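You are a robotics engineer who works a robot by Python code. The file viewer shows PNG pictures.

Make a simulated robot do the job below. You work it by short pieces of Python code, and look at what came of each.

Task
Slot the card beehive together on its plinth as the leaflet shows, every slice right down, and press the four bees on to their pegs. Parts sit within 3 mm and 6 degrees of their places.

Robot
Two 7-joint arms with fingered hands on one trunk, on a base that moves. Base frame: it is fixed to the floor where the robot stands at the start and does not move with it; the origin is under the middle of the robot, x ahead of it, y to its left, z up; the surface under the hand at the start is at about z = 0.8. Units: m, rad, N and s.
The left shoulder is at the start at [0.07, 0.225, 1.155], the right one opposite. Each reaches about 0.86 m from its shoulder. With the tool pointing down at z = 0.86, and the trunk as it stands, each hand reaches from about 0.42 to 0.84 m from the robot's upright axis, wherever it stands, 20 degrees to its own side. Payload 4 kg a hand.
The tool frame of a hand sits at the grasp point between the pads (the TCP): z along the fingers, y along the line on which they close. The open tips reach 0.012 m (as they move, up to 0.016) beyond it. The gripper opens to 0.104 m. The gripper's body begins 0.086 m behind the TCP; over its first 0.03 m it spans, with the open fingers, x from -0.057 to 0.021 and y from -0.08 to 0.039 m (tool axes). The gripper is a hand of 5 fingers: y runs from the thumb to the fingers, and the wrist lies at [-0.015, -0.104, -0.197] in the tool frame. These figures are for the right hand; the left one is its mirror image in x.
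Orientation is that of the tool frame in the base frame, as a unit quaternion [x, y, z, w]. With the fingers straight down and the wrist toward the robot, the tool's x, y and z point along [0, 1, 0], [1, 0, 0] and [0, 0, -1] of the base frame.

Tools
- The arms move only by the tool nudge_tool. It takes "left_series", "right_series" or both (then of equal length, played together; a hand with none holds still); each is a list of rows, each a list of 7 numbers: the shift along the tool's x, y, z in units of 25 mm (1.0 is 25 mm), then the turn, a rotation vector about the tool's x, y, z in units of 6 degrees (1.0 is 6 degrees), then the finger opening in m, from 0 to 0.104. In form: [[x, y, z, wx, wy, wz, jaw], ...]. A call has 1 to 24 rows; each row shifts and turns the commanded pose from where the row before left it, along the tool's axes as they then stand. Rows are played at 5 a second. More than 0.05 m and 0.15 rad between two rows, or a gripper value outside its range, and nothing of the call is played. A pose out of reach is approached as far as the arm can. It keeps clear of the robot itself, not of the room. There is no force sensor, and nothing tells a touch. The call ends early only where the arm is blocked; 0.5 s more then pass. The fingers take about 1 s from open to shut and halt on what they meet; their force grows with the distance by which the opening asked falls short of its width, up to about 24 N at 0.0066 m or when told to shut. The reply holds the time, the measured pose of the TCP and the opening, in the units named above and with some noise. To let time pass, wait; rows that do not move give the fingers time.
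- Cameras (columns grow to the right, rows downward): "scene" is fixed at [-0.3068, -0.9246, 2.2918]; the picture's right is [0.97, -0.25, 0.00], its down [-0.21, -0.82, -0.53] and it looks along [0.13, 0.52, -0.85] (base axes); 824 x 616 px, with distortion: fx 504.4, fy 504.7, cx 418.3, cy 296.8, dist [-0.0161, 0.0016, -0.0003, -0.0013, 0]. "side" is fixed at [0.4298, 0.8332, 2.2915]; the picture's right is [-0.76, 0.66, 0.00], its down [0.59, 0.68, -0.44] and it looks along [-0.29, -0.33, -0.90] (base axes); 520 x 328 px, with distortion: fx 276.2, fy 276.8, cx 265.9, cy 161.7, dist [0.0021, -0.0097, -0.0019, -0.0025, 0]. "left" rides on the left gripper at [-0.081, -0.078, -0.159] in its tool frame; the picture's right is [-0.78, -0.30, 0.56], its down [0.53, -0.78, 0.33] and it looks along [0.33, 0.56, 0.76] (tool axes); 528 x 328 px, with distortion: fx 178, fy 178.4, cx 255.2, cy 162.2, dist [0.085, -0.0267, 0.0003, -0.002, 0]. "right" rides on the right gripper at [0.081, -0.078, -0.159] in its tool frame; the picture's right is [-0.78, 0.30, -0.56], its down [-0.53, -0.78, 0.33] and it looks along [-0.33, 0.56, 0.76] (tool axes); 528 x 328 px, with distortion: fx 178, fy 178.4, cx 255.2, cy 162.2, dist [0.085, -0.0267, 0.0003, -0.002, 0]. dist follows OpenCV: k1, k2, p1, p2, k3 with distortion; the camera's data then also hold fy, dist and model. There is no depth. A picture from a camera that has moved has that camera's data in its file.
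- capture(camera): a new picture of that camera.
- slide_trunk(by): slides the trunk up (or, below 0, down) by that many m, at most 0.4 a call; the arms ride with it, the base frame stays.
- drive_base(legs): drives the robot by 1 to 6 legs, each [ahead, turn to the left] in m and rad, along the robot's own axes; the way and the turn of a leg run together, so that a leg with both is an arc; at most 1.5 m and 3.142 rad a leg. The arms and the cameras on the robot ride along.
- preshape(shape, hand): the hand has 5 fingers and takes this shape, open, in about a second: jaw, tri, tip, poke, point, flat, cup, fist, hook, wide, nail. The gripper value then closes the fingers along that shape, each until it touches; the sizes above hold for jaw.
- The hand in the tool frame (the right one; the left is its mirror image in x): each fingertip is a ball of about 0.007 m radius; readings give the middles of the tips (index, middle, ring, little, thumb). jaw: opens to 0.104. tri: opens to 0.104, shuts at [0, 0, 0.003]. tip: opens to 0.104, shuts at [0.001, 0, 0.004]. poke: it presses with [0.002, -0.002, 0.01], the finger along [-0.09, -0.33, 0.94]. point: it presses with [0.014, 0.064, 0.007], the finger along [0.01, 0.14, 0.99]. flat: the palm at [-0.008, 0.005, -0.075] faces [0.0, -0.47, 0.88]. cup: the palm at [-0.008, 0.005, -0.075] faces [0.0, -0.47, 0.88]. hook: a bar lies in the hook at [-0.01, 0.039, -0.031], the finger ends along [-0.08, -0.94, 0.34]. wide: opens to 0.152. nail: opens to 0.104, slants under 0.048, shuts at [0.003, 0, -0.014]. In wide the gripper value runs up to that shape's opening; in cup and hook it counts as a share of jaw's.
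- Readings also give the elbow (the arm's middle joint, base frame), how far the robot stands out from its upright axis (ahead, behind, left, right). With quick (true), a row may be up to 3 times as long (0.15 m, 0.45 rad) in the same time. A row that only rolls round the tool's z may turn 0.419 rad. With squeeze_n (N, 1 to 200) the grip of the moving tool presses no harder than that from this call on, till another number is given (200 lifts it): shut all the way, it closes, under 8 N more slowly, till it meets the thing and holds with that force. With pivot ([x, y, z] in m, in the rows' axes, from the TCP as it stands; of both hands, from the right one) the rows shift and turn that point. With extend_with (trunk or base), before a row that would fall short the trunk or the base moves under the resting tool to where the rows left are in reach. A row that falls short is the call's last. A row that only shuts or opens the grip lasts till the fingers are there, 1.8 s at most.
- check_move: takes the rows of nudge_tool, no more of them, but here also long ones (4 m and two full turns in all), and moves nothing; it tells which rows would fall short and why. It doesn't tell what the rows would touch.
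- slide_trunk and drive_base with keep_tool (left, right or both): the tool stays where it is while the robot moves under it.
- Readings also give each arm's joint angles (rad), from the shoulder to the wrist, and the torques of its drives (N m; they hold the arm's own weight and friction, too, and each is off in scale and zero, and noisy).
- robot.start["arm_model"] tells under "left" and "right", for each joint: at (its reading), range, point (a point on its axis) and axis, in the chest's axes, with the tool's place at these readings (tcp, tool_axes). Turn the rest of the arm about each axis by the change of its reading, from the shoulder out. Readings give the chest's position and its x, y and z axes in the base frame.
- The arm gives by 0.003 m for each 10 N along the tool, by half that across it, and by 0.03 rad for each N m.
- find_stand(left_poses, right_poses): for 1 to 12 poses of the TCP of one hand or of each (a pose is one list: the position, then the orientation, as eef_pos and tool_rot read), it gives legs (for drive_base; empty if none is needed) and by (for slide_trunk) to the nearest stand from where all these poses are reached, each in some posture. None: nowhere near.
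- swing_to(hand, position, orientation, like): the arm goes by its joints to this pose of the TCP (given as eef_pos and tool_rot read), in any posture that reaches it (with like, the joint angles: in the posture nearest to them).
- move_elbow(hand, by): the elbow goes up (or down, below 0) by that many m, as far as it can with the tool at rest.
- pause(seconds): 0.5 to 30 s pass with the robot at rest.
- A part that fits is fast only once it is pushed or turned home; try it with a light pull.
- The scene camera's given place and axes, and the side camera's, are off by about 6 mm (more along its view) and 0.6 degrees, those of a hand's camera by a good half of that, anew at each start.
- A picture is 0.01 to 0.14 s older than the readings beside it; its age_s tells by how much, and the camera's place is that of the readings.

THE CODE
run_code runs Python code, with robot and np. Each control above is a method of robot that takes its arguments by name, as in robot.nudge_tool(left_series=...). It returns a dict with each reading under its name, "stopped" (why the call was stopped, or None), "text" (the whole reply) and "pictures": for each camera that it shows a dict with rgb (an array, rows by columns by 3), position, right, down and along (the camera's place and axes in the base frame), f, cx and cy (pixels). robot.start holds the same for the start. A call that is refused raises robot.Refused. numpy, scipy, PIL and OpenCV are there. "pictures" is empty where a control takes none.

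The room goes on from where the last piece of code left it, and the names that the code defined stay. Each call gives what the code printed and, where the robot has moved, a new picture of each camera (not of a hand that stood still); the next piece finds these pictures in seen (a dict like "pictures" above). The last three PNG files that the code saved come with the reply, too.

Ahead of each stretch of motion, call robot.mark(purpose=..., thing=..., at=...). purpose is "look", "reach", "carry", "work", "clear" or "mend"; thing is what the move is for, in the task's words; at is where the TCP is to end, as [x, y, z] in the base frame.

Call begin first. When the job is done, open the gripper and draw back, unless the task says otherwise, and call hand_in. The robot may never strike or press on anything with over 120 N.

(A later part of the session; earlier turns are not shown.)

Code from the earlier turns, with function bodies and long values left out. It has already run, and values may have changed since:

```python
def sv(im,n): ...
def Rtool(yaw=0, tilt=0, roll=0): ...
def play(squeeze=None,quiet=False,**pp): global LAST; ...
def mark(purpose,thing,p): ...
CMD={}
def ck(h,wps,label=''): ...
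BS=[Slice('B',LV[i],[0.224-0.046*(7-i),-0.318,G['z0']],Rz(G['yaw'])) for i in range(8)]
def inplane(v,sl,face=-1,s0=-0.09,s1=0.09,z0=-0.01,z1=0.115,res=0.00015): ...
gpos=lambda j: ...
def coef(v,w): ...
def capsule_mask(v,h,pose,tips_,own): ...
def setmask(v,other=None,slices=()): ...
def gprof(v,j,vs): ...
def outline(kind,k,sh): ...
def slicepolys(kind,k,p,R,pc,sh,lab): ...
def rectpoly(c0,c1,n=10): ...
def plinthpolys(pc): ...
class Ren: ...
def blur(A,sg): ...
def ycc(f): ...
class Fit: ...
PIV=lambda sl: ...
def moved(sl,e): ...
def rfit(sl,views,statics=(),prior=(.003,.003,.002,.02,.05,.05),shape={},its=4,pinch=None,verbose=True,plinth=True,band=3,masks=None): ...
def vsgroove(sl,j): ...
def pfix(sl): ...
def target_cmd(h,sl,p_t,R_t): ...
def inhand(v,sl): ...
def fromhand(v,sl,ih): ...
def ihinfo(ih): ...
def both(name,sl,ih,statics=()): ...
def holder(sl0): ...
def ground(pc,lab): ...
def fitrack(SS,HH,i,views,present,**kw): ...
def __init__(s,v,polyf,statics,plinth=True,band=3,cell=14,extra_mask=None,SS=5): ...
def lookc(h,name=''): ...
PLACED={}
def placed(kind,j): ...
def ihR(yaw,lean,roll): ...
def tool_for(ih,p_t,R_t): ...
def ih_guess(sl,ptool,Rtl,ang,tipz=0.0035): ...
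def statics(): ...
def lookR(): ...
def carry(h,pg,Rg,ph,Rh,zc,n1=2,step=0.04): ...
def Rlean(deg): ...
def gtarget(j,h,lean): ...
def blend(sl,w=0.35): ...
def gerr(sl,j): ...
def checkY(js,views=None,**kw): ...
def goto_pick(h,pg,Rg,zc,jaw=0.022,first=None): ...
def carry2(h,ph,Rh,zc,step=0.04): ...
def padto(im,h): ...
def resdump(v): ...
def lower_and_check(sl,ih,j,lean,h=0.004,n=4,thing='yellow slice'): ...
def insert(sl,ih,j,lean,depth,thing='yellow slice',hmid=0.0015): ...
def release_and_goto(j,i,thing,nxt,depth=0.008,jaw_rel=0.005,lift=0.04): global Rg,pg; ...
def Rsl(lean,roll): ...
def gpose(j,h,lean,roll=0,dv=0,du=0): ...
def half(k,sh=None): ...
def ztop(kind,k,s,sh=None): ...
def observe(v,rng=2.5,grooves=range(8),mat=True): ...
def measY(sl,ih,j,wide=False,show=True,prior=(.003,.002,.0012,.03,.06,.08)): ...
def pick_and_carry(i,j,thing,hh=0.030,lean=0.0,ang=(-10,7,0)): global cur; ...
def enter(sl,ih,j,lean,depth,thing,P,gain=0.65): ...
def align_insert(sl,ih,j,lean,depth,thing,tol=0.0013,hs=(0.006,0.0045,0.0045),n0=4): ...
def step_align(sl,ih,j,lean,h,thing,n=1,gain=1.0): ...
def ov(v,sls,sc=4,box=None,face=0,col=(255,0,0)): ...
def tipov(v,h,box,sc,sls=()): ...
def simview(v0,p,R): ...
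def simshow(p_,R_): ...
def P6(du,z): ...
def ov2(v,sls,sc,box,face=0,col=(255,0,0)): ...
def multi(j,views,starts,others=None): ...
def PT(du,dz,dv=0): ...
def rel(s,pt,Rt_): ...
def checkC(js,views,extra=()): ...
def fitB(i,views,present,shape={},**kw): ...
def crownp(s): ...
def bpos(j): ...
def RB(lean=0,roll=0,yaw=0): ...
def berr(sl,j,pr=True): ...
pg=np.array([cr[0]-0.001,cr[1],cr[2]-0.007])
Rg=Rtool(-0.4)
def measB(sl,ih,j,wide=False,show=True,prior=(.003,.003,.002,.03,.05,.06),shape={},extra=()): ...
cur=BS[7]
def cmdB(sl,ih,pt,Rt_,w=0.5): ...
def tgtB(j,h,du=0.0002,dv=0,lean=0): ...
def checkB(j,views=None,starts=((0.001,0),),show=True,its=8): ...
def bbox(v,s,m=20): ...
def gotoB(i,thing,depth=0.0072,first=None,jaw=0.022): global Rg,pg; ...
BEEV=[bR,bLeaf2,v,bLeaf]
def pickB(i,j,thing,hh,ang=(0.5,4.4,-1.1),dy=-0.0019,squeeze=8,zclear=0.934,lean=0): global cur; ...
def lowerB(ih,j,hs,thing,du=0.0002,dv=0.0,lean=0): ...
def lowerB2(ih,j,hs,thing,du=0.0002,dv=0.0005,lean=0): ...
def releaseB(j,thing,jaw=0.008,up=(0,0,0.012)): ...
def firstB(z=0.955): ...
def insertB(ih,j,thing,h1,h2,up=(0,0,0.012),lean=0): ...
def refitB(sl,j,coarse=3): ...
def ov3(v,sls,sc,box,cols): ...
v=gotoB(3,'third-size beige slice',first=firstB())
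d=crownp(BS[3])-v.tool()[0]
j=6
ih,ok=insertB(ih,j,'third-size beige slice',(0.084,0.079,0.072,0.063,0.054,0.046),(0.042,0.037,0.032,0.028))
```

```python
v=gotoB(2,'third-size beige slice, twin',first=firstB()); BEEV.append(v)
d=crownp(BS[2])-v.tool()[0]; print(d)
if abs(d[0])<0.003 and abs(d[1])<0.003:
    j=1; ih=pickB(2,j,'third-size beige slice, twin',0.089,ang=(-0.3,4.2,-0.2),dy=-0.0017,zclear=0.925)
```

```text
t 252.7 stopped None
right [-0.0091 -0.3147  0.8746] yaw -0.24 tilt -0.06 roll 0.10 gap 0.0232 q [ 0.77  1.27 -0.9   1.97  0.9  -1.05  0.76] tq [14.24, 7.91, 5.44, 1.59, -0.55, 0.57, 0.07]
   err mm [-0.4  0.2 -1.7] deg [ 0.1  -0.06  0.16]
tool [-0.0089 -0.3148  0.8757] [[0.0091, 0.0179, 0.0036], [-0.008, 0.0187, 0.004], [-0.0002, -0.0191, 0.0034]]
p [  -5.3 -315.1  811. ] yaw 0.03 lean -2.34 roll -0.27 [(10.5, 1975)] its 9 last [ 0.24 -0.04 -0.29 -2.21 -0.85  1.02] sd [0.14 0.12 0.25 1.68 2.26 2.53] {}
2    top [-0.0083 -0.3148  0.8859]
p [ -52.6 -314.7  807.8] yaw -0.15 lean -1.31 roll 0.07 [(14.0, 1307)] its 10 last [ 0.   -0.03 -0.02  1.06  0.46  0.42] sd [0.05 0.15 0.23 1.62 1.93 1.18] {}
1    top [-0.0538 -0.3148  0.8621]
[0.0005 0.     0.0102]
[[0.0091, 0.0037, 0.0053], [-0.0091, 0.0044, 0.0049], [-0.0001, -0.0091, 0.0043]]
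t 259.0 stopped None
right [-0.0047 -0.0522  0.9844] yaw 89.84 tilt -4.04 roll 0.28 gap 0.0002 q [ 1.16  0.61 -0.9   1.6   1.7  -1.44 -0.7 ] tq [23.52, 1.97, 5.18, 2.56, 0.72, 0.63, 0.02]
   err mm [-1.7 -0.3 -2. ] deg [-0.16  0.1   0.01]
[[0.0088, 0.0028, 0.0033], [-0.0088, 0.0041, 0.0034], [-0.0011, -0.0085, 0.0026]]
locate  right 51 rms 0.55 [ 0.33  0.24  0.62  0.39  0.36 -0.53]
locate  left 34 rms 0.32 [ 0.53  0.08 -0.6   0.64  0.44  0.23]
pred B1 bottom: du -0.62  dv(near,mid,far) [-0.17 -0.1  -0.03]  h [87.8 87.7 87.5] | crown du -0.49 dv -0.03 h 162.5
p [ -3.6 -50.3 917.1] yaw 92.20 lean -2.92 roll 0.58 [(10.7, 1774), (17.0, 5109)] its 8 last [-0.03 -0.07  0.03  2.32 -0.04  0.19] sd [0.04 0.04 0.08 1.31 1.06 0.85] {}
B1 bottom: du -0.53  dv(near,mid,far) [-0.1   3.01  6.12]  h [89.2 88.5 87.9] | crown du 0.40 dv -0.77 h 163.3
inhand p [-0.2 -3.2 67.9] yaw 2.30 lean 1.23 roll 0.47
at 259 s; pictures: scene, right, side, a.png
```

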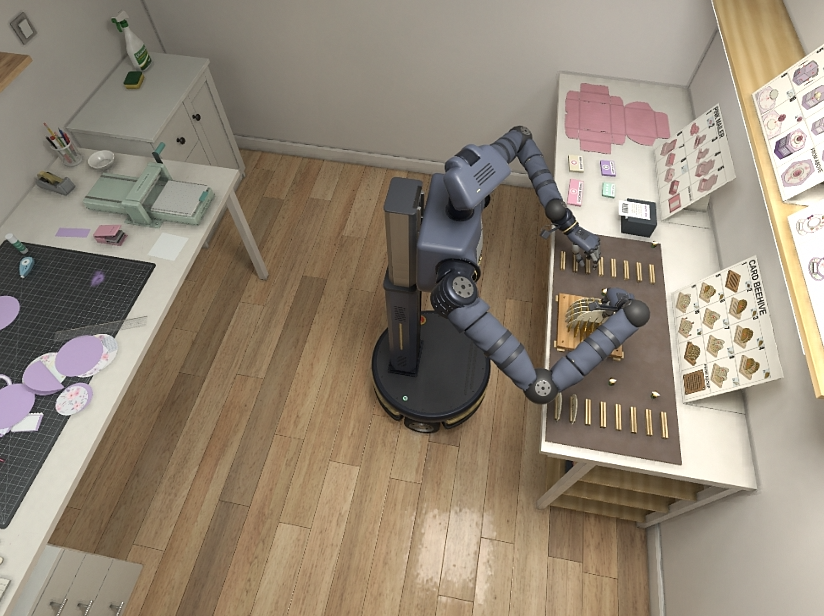

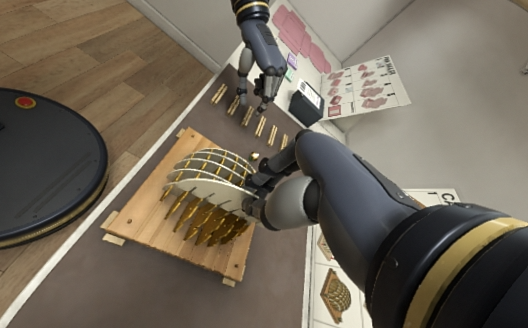

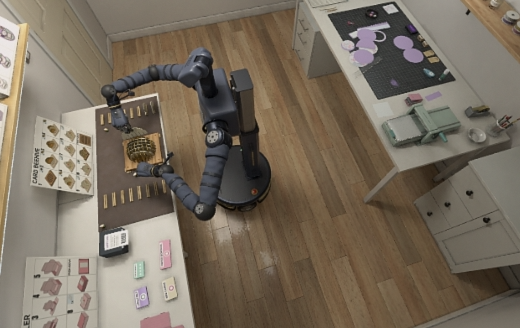

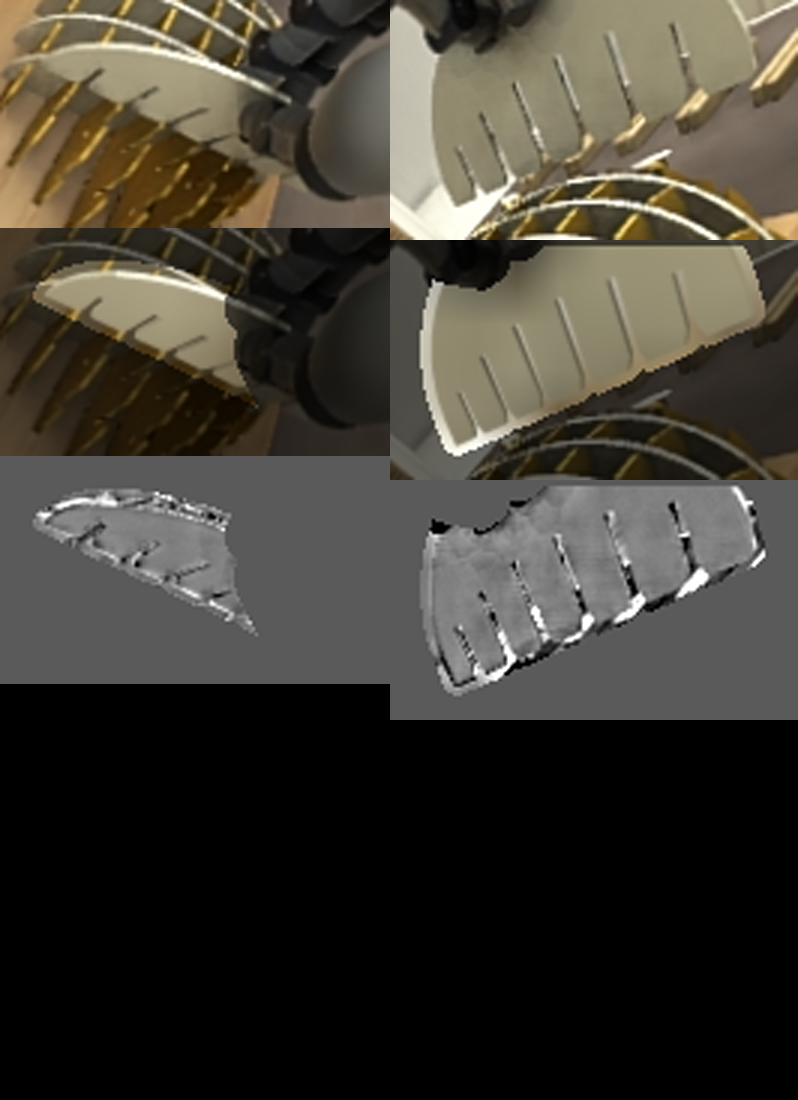

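```python
ih,ok=insertB(ih,j,'third-size beige slice, twin',(0.084,0.079,0.072,0.063,0.054,0.046),(0.042,0.037,0.033,0.0295))
```

```text
t 260.5 stopped None
right [-0.0035 -0.0511  0.9415] yaw 87.30 tilt -1.33 roll -0.63 gap 0.0002 q [ 1.1   0.62 -0.94  1.63  1.6  -1.38 -0.66] tq [23.29, 2.19, 4.89, 2.5, 0.62, 0.61, -0.05]
   err mm [-0.3 -0.1 -1.7] deg [ 0.04 -0.16  0.05]
[[0.0088, 0.0028, 0.0033], [-0.0088, 0.0041, 0.0034], [-0.0011, -0.0085, 0.0026]]
locate  right 50 rms 0.62 [ 0.13 -0.17  0.14 -0.29  0.66 -0.69]
locate  left 34 rms 0.31 [ 0.54  0.08 -0.57  0.66  0.44  0.21]
pred B1 bottom: du 0.58  dv(near,mid,far) [0.61 0.56 0.51]  h [45.5 45.7 45.9] | crown du 0.32 dv 0.47 h 120.6
p [ -2.7 -53.8 874.5] yaw 89.79 lean 0.99 roll -0.64 [(11.8, 1820), (16.0, 3601)] its 8 last [ 0.01  0.05  0.   -1.13  0.89  0.46] sd [0.04 0.05 0.04 1.58 0.91 0.85] {}
B1 bottom: du 0.39  dv(near,mid,far) [-0.82 -0.53 -0.25]  h [45.1 45.8 46.6] | crown du -0.45 dv 0.76 h 120.7
inhand p [-0.1 -4.3 67.7] yaw 2.58 lean 2.29 roll 0.03
t 261.7 stopped None
right [-0.003  -0.0509  0.9245] yaw 87.18 tilt -2.22 roll 0.06 gap 0.0002 q [ 1.07  0.62 -0.94  1.62  1.6  -1.35 -0.7 ] tq [22.53, 1.72, 4.95, 2.65, 0.75, 0.66, 0.03]
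   err mm [-0.2  0.4 -1.9] deg [-0.04 -0.08  0.2 ]
[[0.0088, 0.0028, 0.0033], [-0.0088, 0.0041, 0.0034], [-0.0011, -0.0085, 0.0026]]
t 263.6 stopped None
right [-0.0029 -0.0518  0.9374] yaw 87.29 tilt -2.11 roll 0.03 gap 0.0108 q [ 1.1   0.63 -0.96  1.62  1.63 -1.36 -0.68] tq [23.43, 0.87, 4.38, 2.2, 0.8, 0.49, 0.08]
   err mm [-0.2 -0.5 -1. ] deg [-0.15 -0.1   0.31]
locate  right 47 rms 0.61 [ 0.58  0.14  0.07  0.15  0.59 -1.17]
locate  left 33 rms 0.35 [ 0.42 -0.06 -0.49  0.51  0.72 -0.26]
p [ -2.  -52.7 829.9] yaw 89.09 lean -0.75 roll -0.80 [(11.0, 1467), (35.5, 733)] its 8 last [ 0.    0.04  0.   -2.11 -0.19 -0.05] sd [0.06 0.06 0.05 1.51 1.33 0.97] {}
B1 bottom: du 1.04  dv(near,mid,far) [1.17 0.61 0.05]  h [0.3 1.3 2.2] | crown du -0.02 dv -0.35 h 76.1
at 264 s; pictures: scene, right, side, a.png, b.png
```

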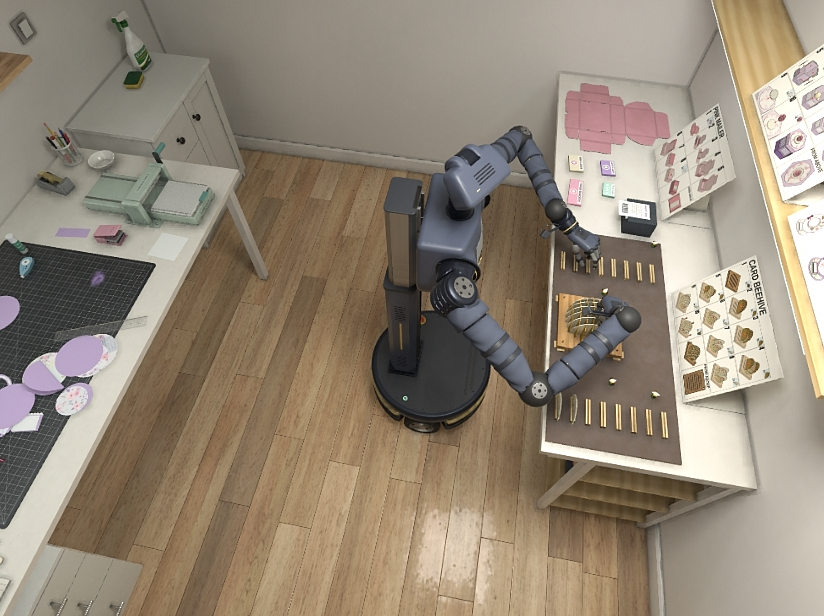

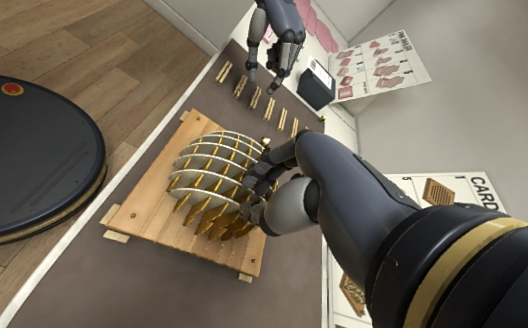

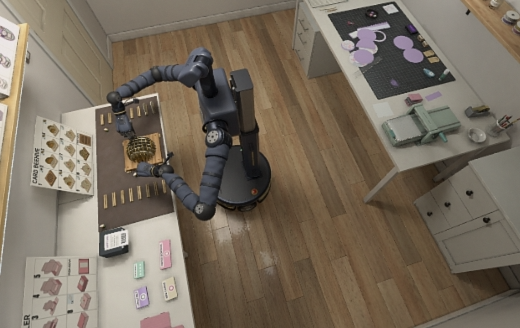

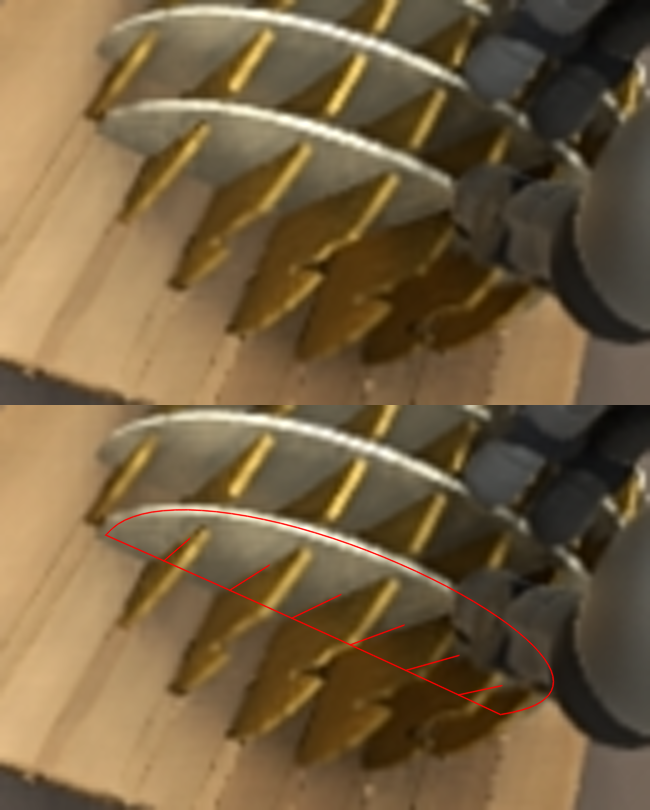

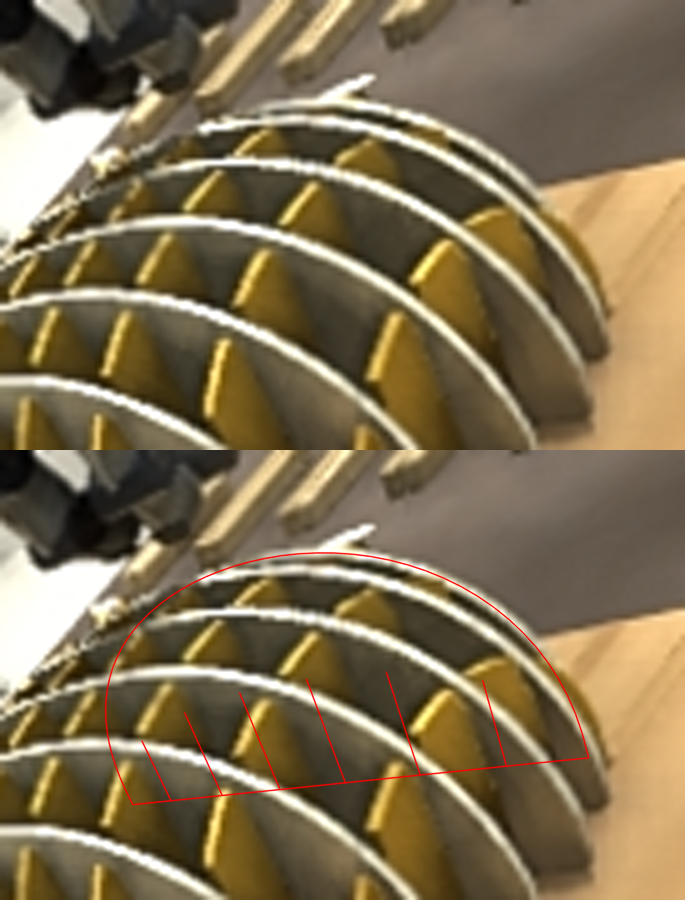

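```python
v=gotoB(1,'smallest beige slice',depth=0.005,first=firstB(0.945)); BEEV.append(v)
d=crownp(BS[1])-v.tool()[0]; print(d)
if abs(d[0])<0.003 and abs(d[1])<0.003:
    j=7; ih=pickB(1,j,'smallest beige slice',0.080,ang=(0,3.5,0),dy=-0.0017,zclear=0.934)
```

```text
t 267.7 stopped None
right [-0.0557 -0.314   0.8568] yaw -0.34 tilt 0.23 roll 0.28 gap 0.0218 q [ 0.61  1.39 -0.88  2.11  0.83 -0.97  0.87] tq [11.39, 9.3, 4.81, 1.36, -0.63, 0.47, 0.13]
   err mm [-1.4  0.8 -1.2] deg [0.28 0.22 0.06]
tool [-0.0548 -0.3145  0.8576] [[0.0088, 0.0174, 0.0039], [-0.0089, 0.0182, 0.0038], [-0.0005, -0.0192, 0.0022]]
p [ -52.6 -314.2  806.9] yaw 0.12 lean -0.02 roll 0.03 [(12.7, 1246)] its 9 last [-0.17  0.35  0.46 -0.32 -1.45  4.4 ] sd [0.12 0.14 0.23 1.81 3.4  2.17] {}
1    top [-0.0526 -0.3142  0.8613]
p [ -97.4 -312.9  809. ] yaw 0.28 lean -2.77 roll -0.02 [(15.5, 1347)] its 10 last [ 0.02 -0.29 -0.17  2.26  1.61  0.79] sd [0.05 0.18 0.28 1.8  1.6  1.46] {}
0    top [-0.1    -0.3129  0.8632]
[0.0022 0.0003 0.0037]
[[0.0084, 0.0052, 0.0032], [-0.009, 0.0053, 0.0038], [0.0002, -0.0071, 0.0025]]
t 274.0 stopped None
right [-0.0026  0.0685  0.9569] yaw 89.63 tilt -3.44 roll -0.19 gap 0.0002 q [ 1.18  0.34 -1.    1.51  1.52 -1.34 -0.56] tq [24.66, -0.79, 4.39, 2.86, 0.6, 0.63, 0.01]
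   err mm [-1.   0.3 -2.2] deg [-0.06 -0.19  0.06]
[[0.0087, 0.0062, 0.0044], [-0.0095, 0.0048, 0.0038], [0.0001, -0.0073, 0.0032]]
locate  right 43 rms 0.54 [ 0.74  0.44  0.59  0.38 -0.29  0.67]
locate  left 28 rms 0.29 [ 0.58  0.11 -0.48  0.6   0.33  0.55]
pred B7 bottom: du -0.08  dv(near,mid,far) [0.38 0.52 0.66]  h [78.1 78.2 78.4] | crown du -0.29 dv 0.52 h 132.6
p [ -1.1  68.  908.6] yaw 86.46 lean 0.97 roll -0.39 [(8.8, 1057), (22.4, 1461)] its 3 last [-0.    0.    0.01  0.28 -0.82 -0.21] sd [0.04 0.05 0.06 2.1  1.33 1.27] {}
B7 bottom: du 0.98  dv(near,mid,far) [ 3.8   1.27 -1.26]  h [79.6 80.  80.3] | crown du 0.66 dv 2.21 h 134.3
inhand p [-0.5 -3.6 48.6] yaw -3.27 lean 4.48 roll -0.37
at 274 s; pictures: scene, right, side, a.png
```

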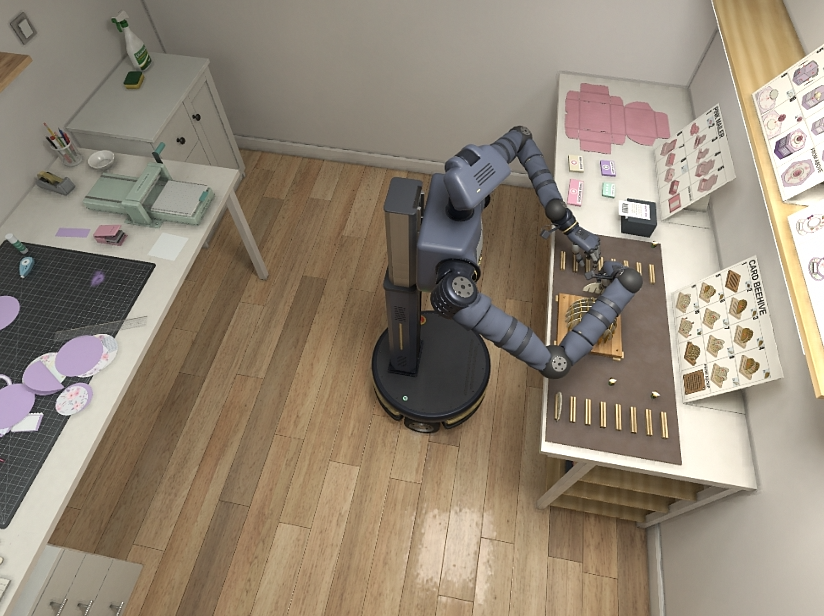

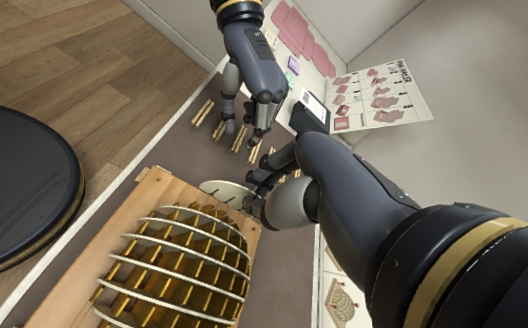

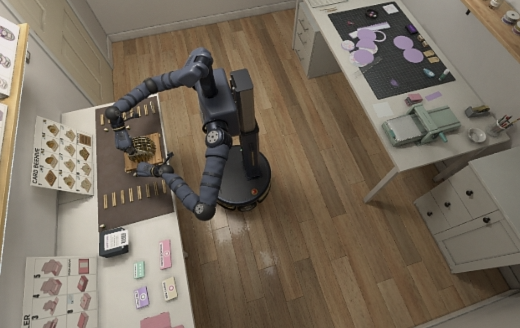

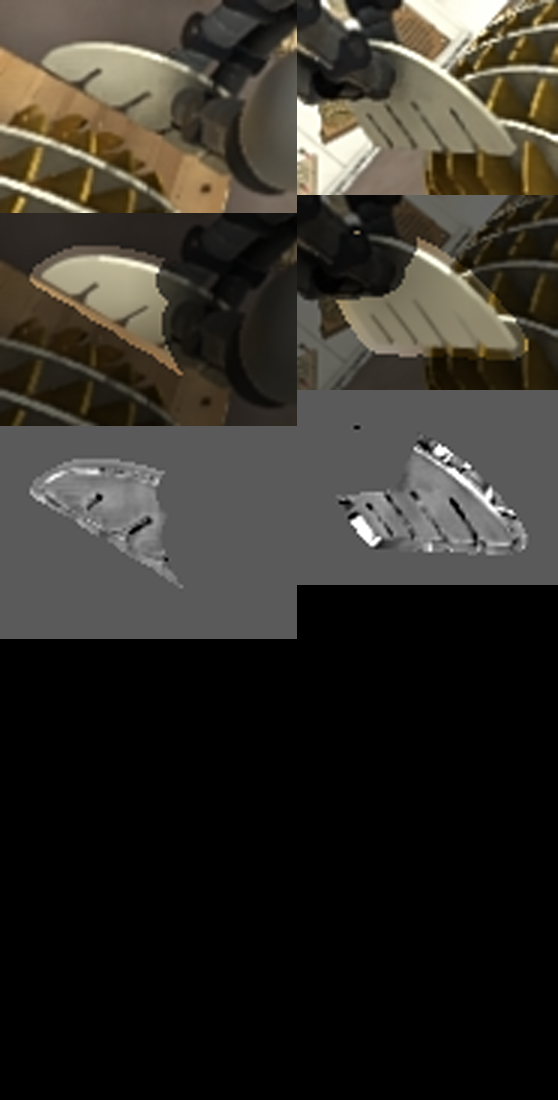

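```python
thing='smallest beige slice'
ih=lowerB(ih,j,(0.073,0.066,0.058,0.049,0.040),thing,dv=0.0004)
a,b=cur.views
sv(np.vstack(ov3(a,[cur],10,bbox(a,cur,14),[(255,0,0)])),'b.png'); sv(np.vstack(ov3(b,[cur],10,bbox(b,cur,14),[(255,0,0)])),'c.png')
```

```text
t 275.4 stopped None
right [-0.0033  0.0663  0.9155] yaw 92.55 tilt -4.34 roll -0.11 gap 0.0002 q [ 1.1   0.34 -1.01  1.47  1.52 -1.3  -0.68] tq [24.44, -0.56, 4.64, 2.99, 0.68, 0.59, 0.05]
   err mm [-1.1 -0.4 -2.7] deg [-0.14 -0.34 -0.19]
[[0.0087, 0.0062, 0.0044], [-0.0095, 0.0048, 0.0038], [0.0001, -0.0073, 0.0032]]
locate  right 39 rms 0.62 [0.14 0.58 0.42 0.58 0.65 1.32]
locate  left 29 rms 0.36 [ 0.4  -0.07 -0.33  0.22  0.48 -0.19]
pred B7 bottom: du 0.09  dv(near,mid,far) [0.58 0.46 0.34]  h [38.4 38.5 38.7] | crown du -0.12 dv 0.48 h 92.9
p [ -2.1  67.  867. ] yaw 89.48 lean 0.34 roll -0.76 [(10.9, 1012), (16.0, 1282)] its 8 last [-0.02 -0.03 -0.    0.55 -0.53 -0.42] sd [0.05 0.06 0.07 1.93 1.61 1.53] {}
B7 bottom: du -0.01  dv(near,mid,far) [0.29 0.23 0.18]  h [37.8 38.4 39. ] | crown du -0.73 dv 0.56 h 92.7
inhand p [-0.4 -3.9 48.7] yaw -3.20 lean 4.81 roll -0.91
at 275 s; pictures: scene, right, side, a.png, b.png, c.png
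```

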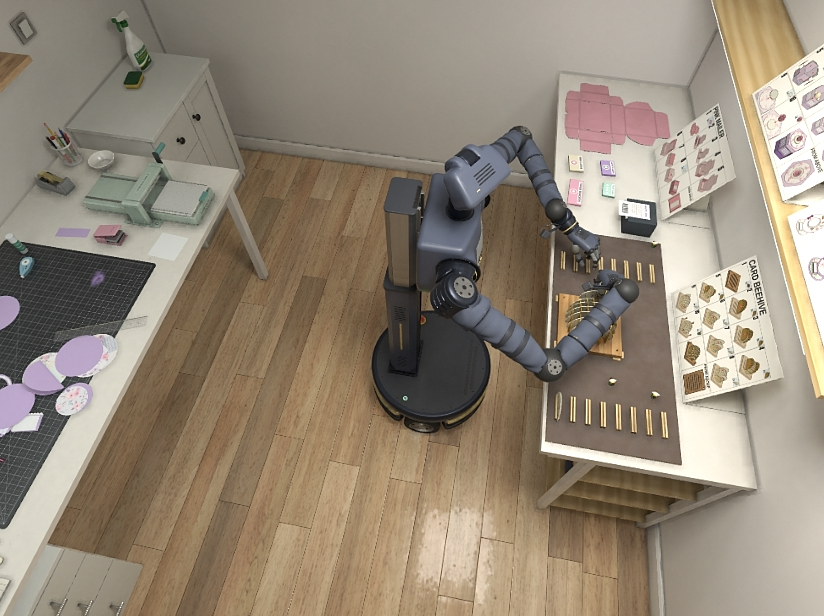

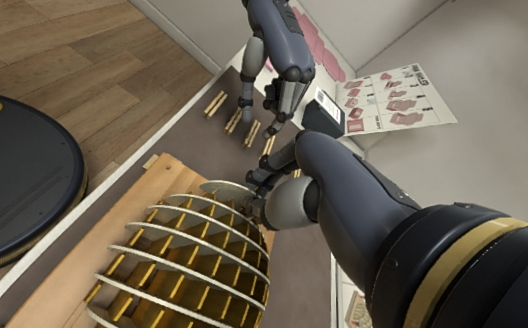

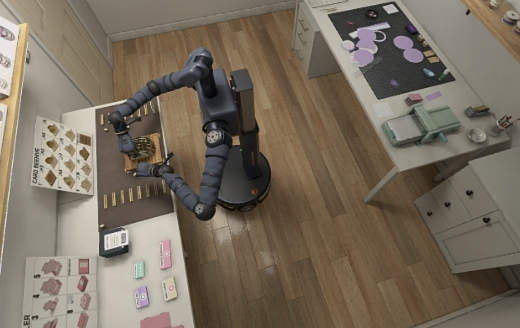

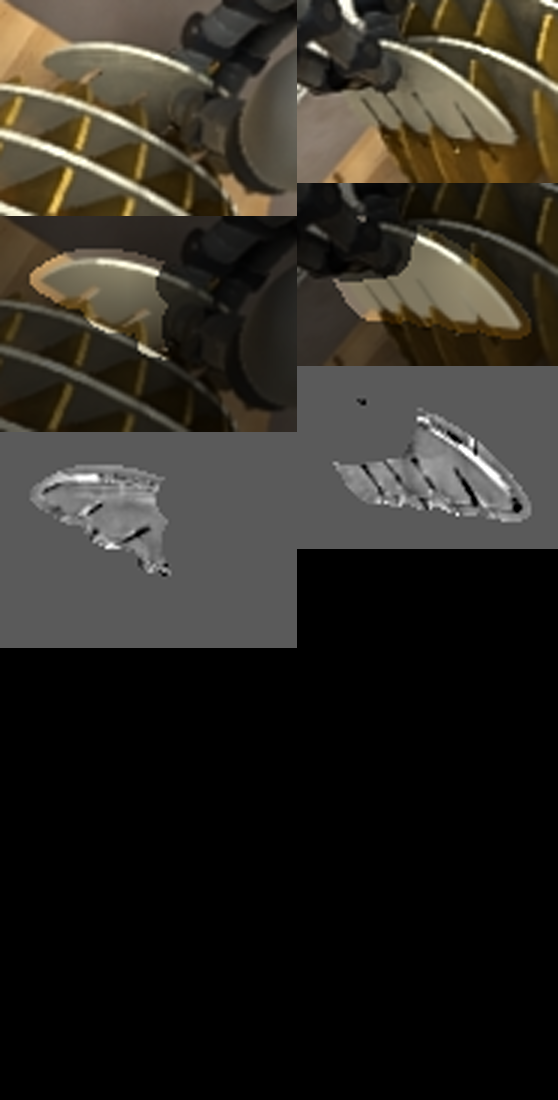

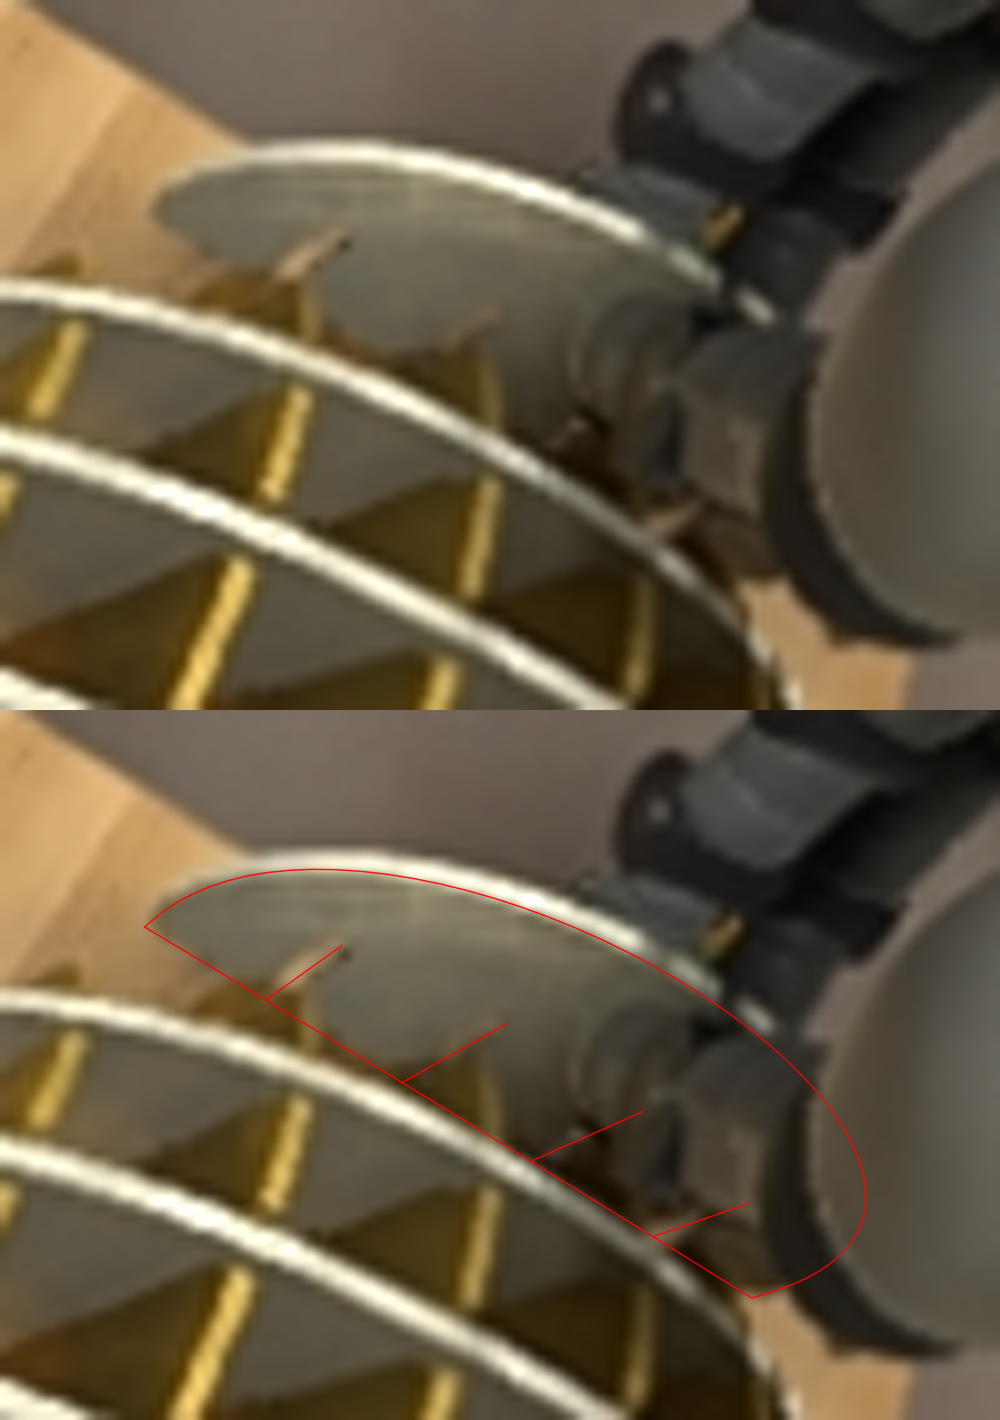

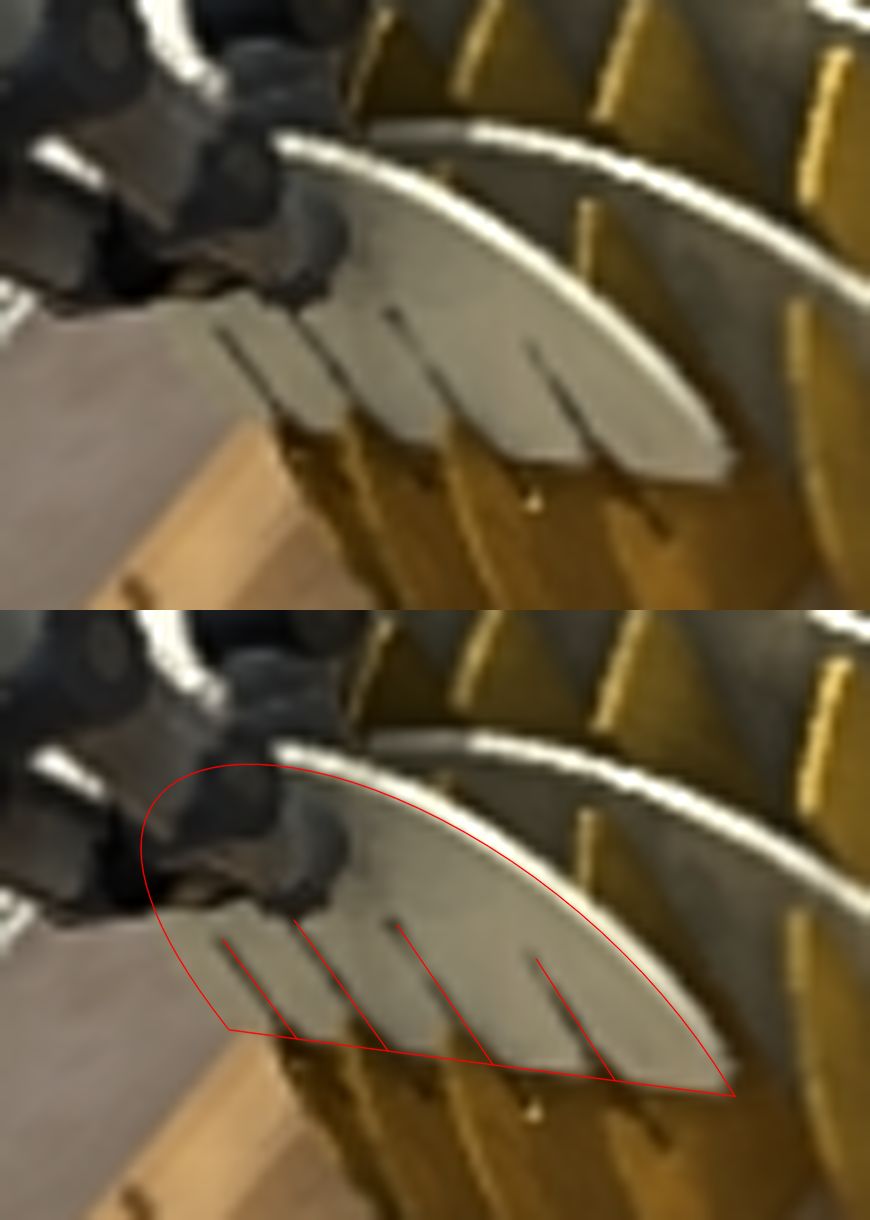

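```python
ez=lowerB2(ih,j,(0.036,0.032,0.029),thing,du=0.0003,dv=0.0003)
print(ez)
if ez<0.0005:
    p,R,_=CMD['right']; mark('clear',thing,p+[0,0.003,0.016])
    play(right=[(p+[0,0.0008,0],R,0.005)],quiet=True)
    r=play(right=[(p+[0,0.002,0.006],R,0.005),(p+[0,0.003,0.018],R,0.008)])
    views,o=checkB(j,starts=((0.001,0),(0.02,0))); PLACED[('B',j)]=o[0]
else: ih=measB(cur,ih,j)
```

```text
t 276.5 stopped None
right [-0.001   0.0666  0.9058] yaw 92.53 tilt -4.79 roll 0.56 gap 0.0002 q [ 1.08  0.34 -1.02  1.45  1.52 -1.29 -0.7 ] tq [24.86, -0.64, 4.36, 3.77, 0.79, 0.56, 0.05]
   err mm [ 0.5 -0.  -1.9] deg [-0.06 -0.25 -0.21]
[[0.0087, 0.0062, 0.0044], [-0.0095, 0.0048, 0.0038], [0.0001, -0.0073, 0.0032]]
-0.0018642991126377462
t 278.4 stopped None
right [-0.002   0.0709  0.9237] yaw 92.53 tilt -4.81 roll 0.45 gap 0.0088 q [ 1.11  0.33 -1.    1.46  1.53 -1.32 -0.67] tq [25.29, -0.98, 4.43, 2.62, 0.79, 0.47, 0.07]
   err mm [-0.6  1.3 -2. ] deg [-0.04 -0.36 -0.21]
locate  right 45 rms 0.52 [ 0.18 -0.27  0.26 -0.01  0.02  1.33]
locate  left 28 rms 0.37 [ 0.36 -0.03 -0.46  0.54  0.58 -0.33]
p [ -1.4  67.6 829.8] yaw 89.26 lean -0.59 roll -0.23 [(16.9, 801), (11.8, 1482)] its 8 last [-0.01 -0.01 -0.03  1.3   0.1  -0.5 ] sd [0.05 0.07 0.06 2.2  1.79 1.38] {}
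B7 bottom: du 0.76  dv(near,mid,far) [1.15 0.9  0.66]  h [1.  1.2 1.4] | crown du 0.54 dv 0.34 h 55.5
p [ -2.4  65.7 839. ] yaw 89.18 lean 1.59 roll 1.44 [(24.6, 969), (26.5, 1483)] its 8 last [ 0.05 -0.03 -1.17 -3.78  5.01  4.92] sd [0.08 0.16 0.15 5.27 2.8  2.2 ] {}
B7 bottom: du -0.23  dv(near,mid,far) [-0.68 -1.02 -1.36]  h [11.6 10.4  9.2] | crown du 1.15 dv 0.48 h 64.7
at 278 s; pictures: scene, right, side, a.png, b.png
```

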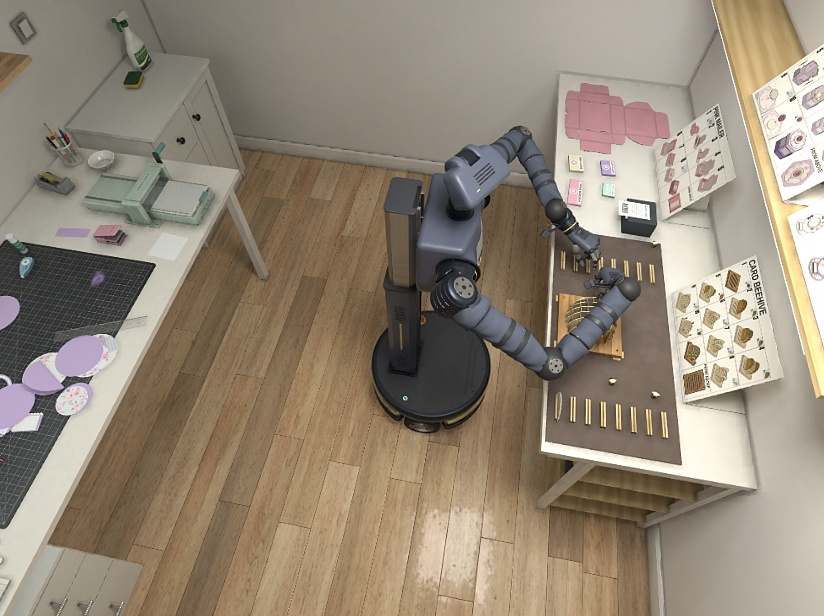

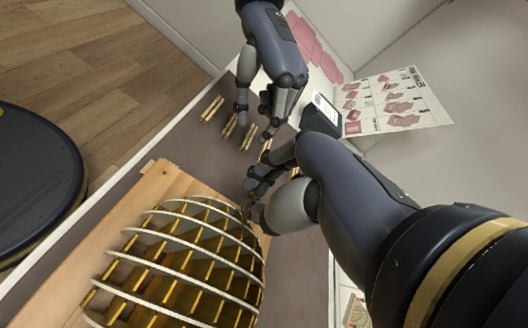

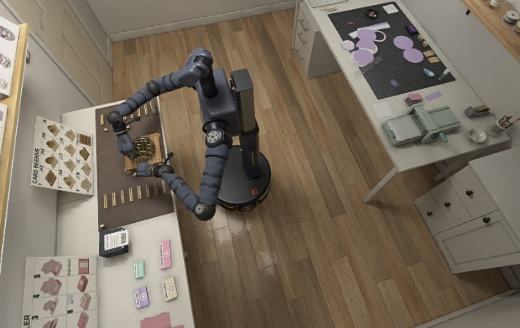

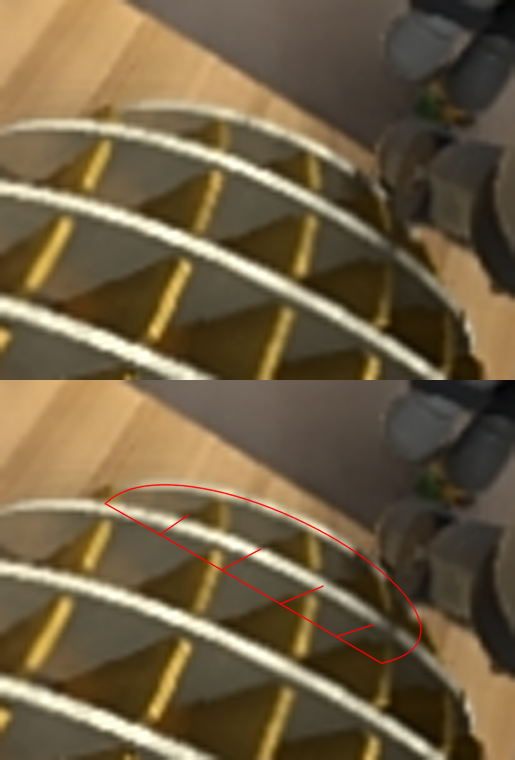

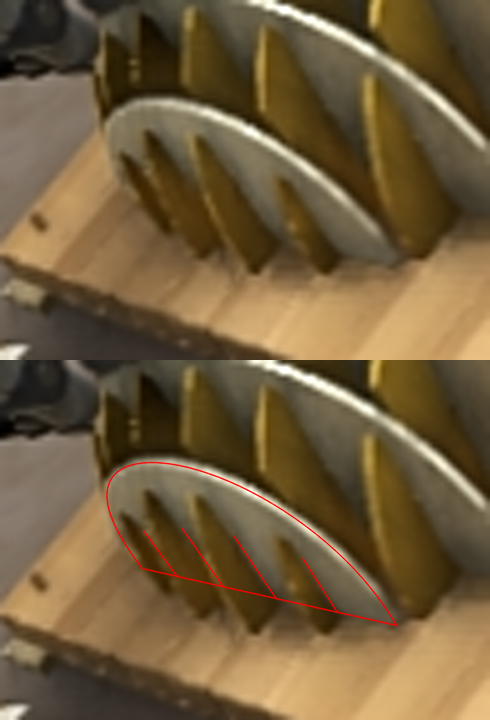

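```python
p,R,_=CMD['right']
v=gotoB(0,'smallest beige slice, twin',depth=0.003,first=([p[0],p[1]-0.008,0.957],Rtool(88,-3),0.012)); BEEV.append(v)
d=crownp(BS[0])-v.tool()[0]; print(d)
```

```text
t 282.8 stopped None
right [-0.1013 -0.3116  0.8591] yaw -0.24 tilt 0.06 roll -0.10 gap 0.0232 q [ 0.55  1.54 -0.9   2.26  0.76 -0.9   1.01] tq [9.34, 10.92, 4.34, 0.98, -0.73, 0.5, 0.09]
   err mm [-0.8  1.2 -0.9] deg [-0.1   0.06  0.16]
tool [-0.1008 -0.3124  0.8597] [[0.0095, 0.0184, 0.0043], [-0.0083, 0.018, 0.0045], [-0.0001, -0.0195, 0.003]]
p [ -97.9 -312.9  808.9] yaw 0.47 lean -1.53 roll 0.00 [(12.7, 1216)] its 9 last [ 0.09  0.02 -0.33  0.72  1.46 -0.45] sd [0.12 0.15 0.25 1.82 3.34 2.27] {}
0    top [-0.0993 -0.3129  0.8632]
[ 0.0015 -0.0005  0.0036]
at 283 s; pictures: scene, right, side, a.png
```

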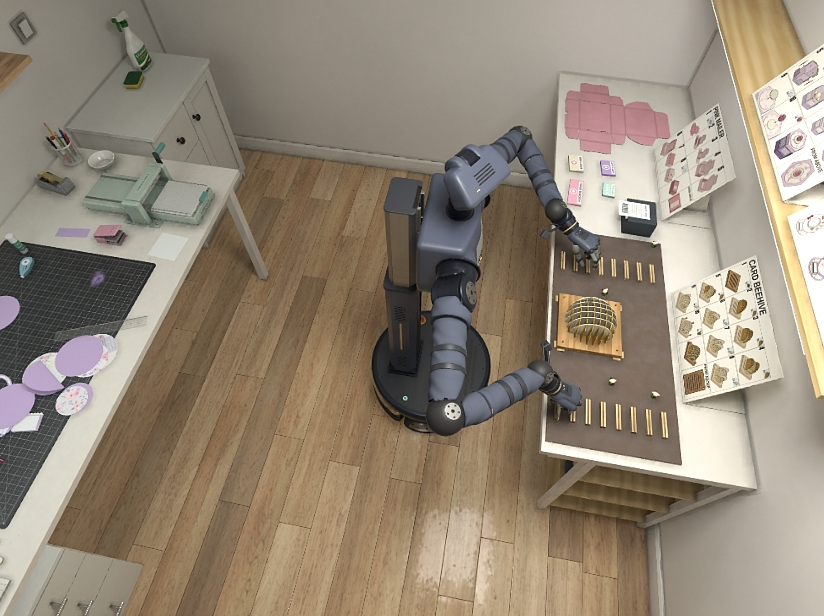

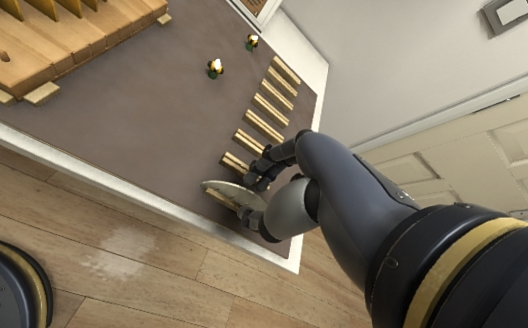

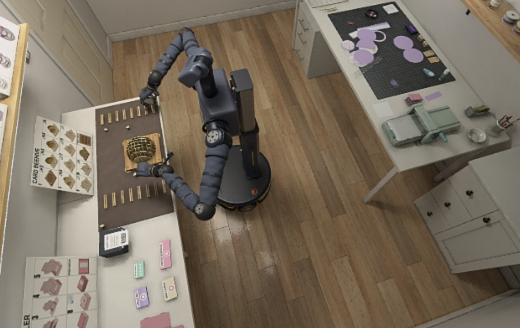

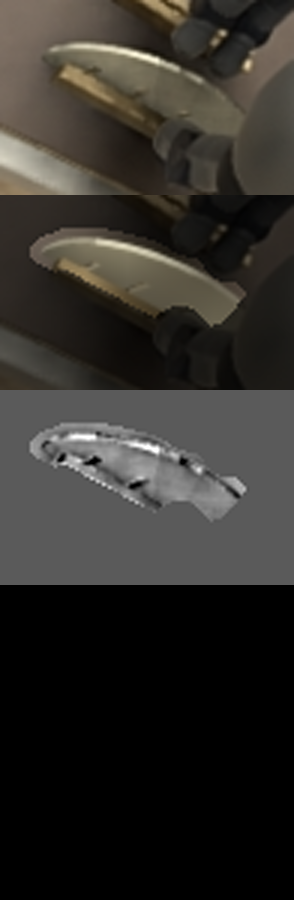

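```python
j=0; thing='smallest beige slice, twin'; ih=pickB(0,j,thing,0.074,ang=(-0.5,3.8,0),dy=-0.0012,zclear=0.908)
a,b=cur.views
sv(np.vstack(ov3(a,[cur],10,bbox(a,cur,14),[(255,0,0)])),'b.png'); sv(np.vstack(ov3(b,[cur],10,bbox(b,cur,14),[(255,0,0)])),'c.png')
```

```text
[[0.0086, 0.0055, 0.0055], [-0.0087, 0.0051, 0.0049], [0.0001, -0.0087, 0.0031]]
t 289.1 stopped None
right [-0.0037 -0.0737  0.9534] yaw 89.74 tilt -3.51 roll 0.05 gap 0.0 q [ 1.09  0.65 -0.87  1.6   1.68 -1.44 -0.76] tq [22.33, 1.98, 4.8, 2.57, 0.63, 0.58, 0.09]
   err mm [-0.3 -1.3 -1.6] deg [-0.29  0.08 -0.32]
[[0.0078, 0.0026, 0.0025], [-0.0085, 0.0023, 0.0042], [0.0004, -0.0063, 0.0021]]
locate  right 49 rms 0.58 [ 0.66  0.11  0.36  0.22  0.16 -0.37]
locate  left 34 rms 0.34 [ 0.62  0.08 -0.61  0.6   0.49  0.55]
pred B0 bottom: du -0.17  dv(near,mid,far) [-0.81 -1.01 -1.22]  h [73.2 73.1 73.1] | crown du -0.10 dv -0.78 h 127.5
p [  2.4 -76.4 912.9] yaw 105.35 lean -2.63 roll -0.86 [(15.6, 725), (30.2, 2575)] its 8 last [-0.22 -0.05 -0.02  0.92 -2.22 -3.08] sd [0.18 0.13 0.16 4.06 5.61 4.92] {}
B0 bottom: du 5.65  dv(near,mid,far) [-15.77  -3.05   9.68]  h [83.6 84.3 85. ] | crown du 5.55 dv -5.67 h 138.6
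inhand p [-5.9 -5.7 41. ] yaw 15.53 lean 0.80 roll 0.05
at 289 s; pictures: scene, right, side, a.png, b.png, c.png
```

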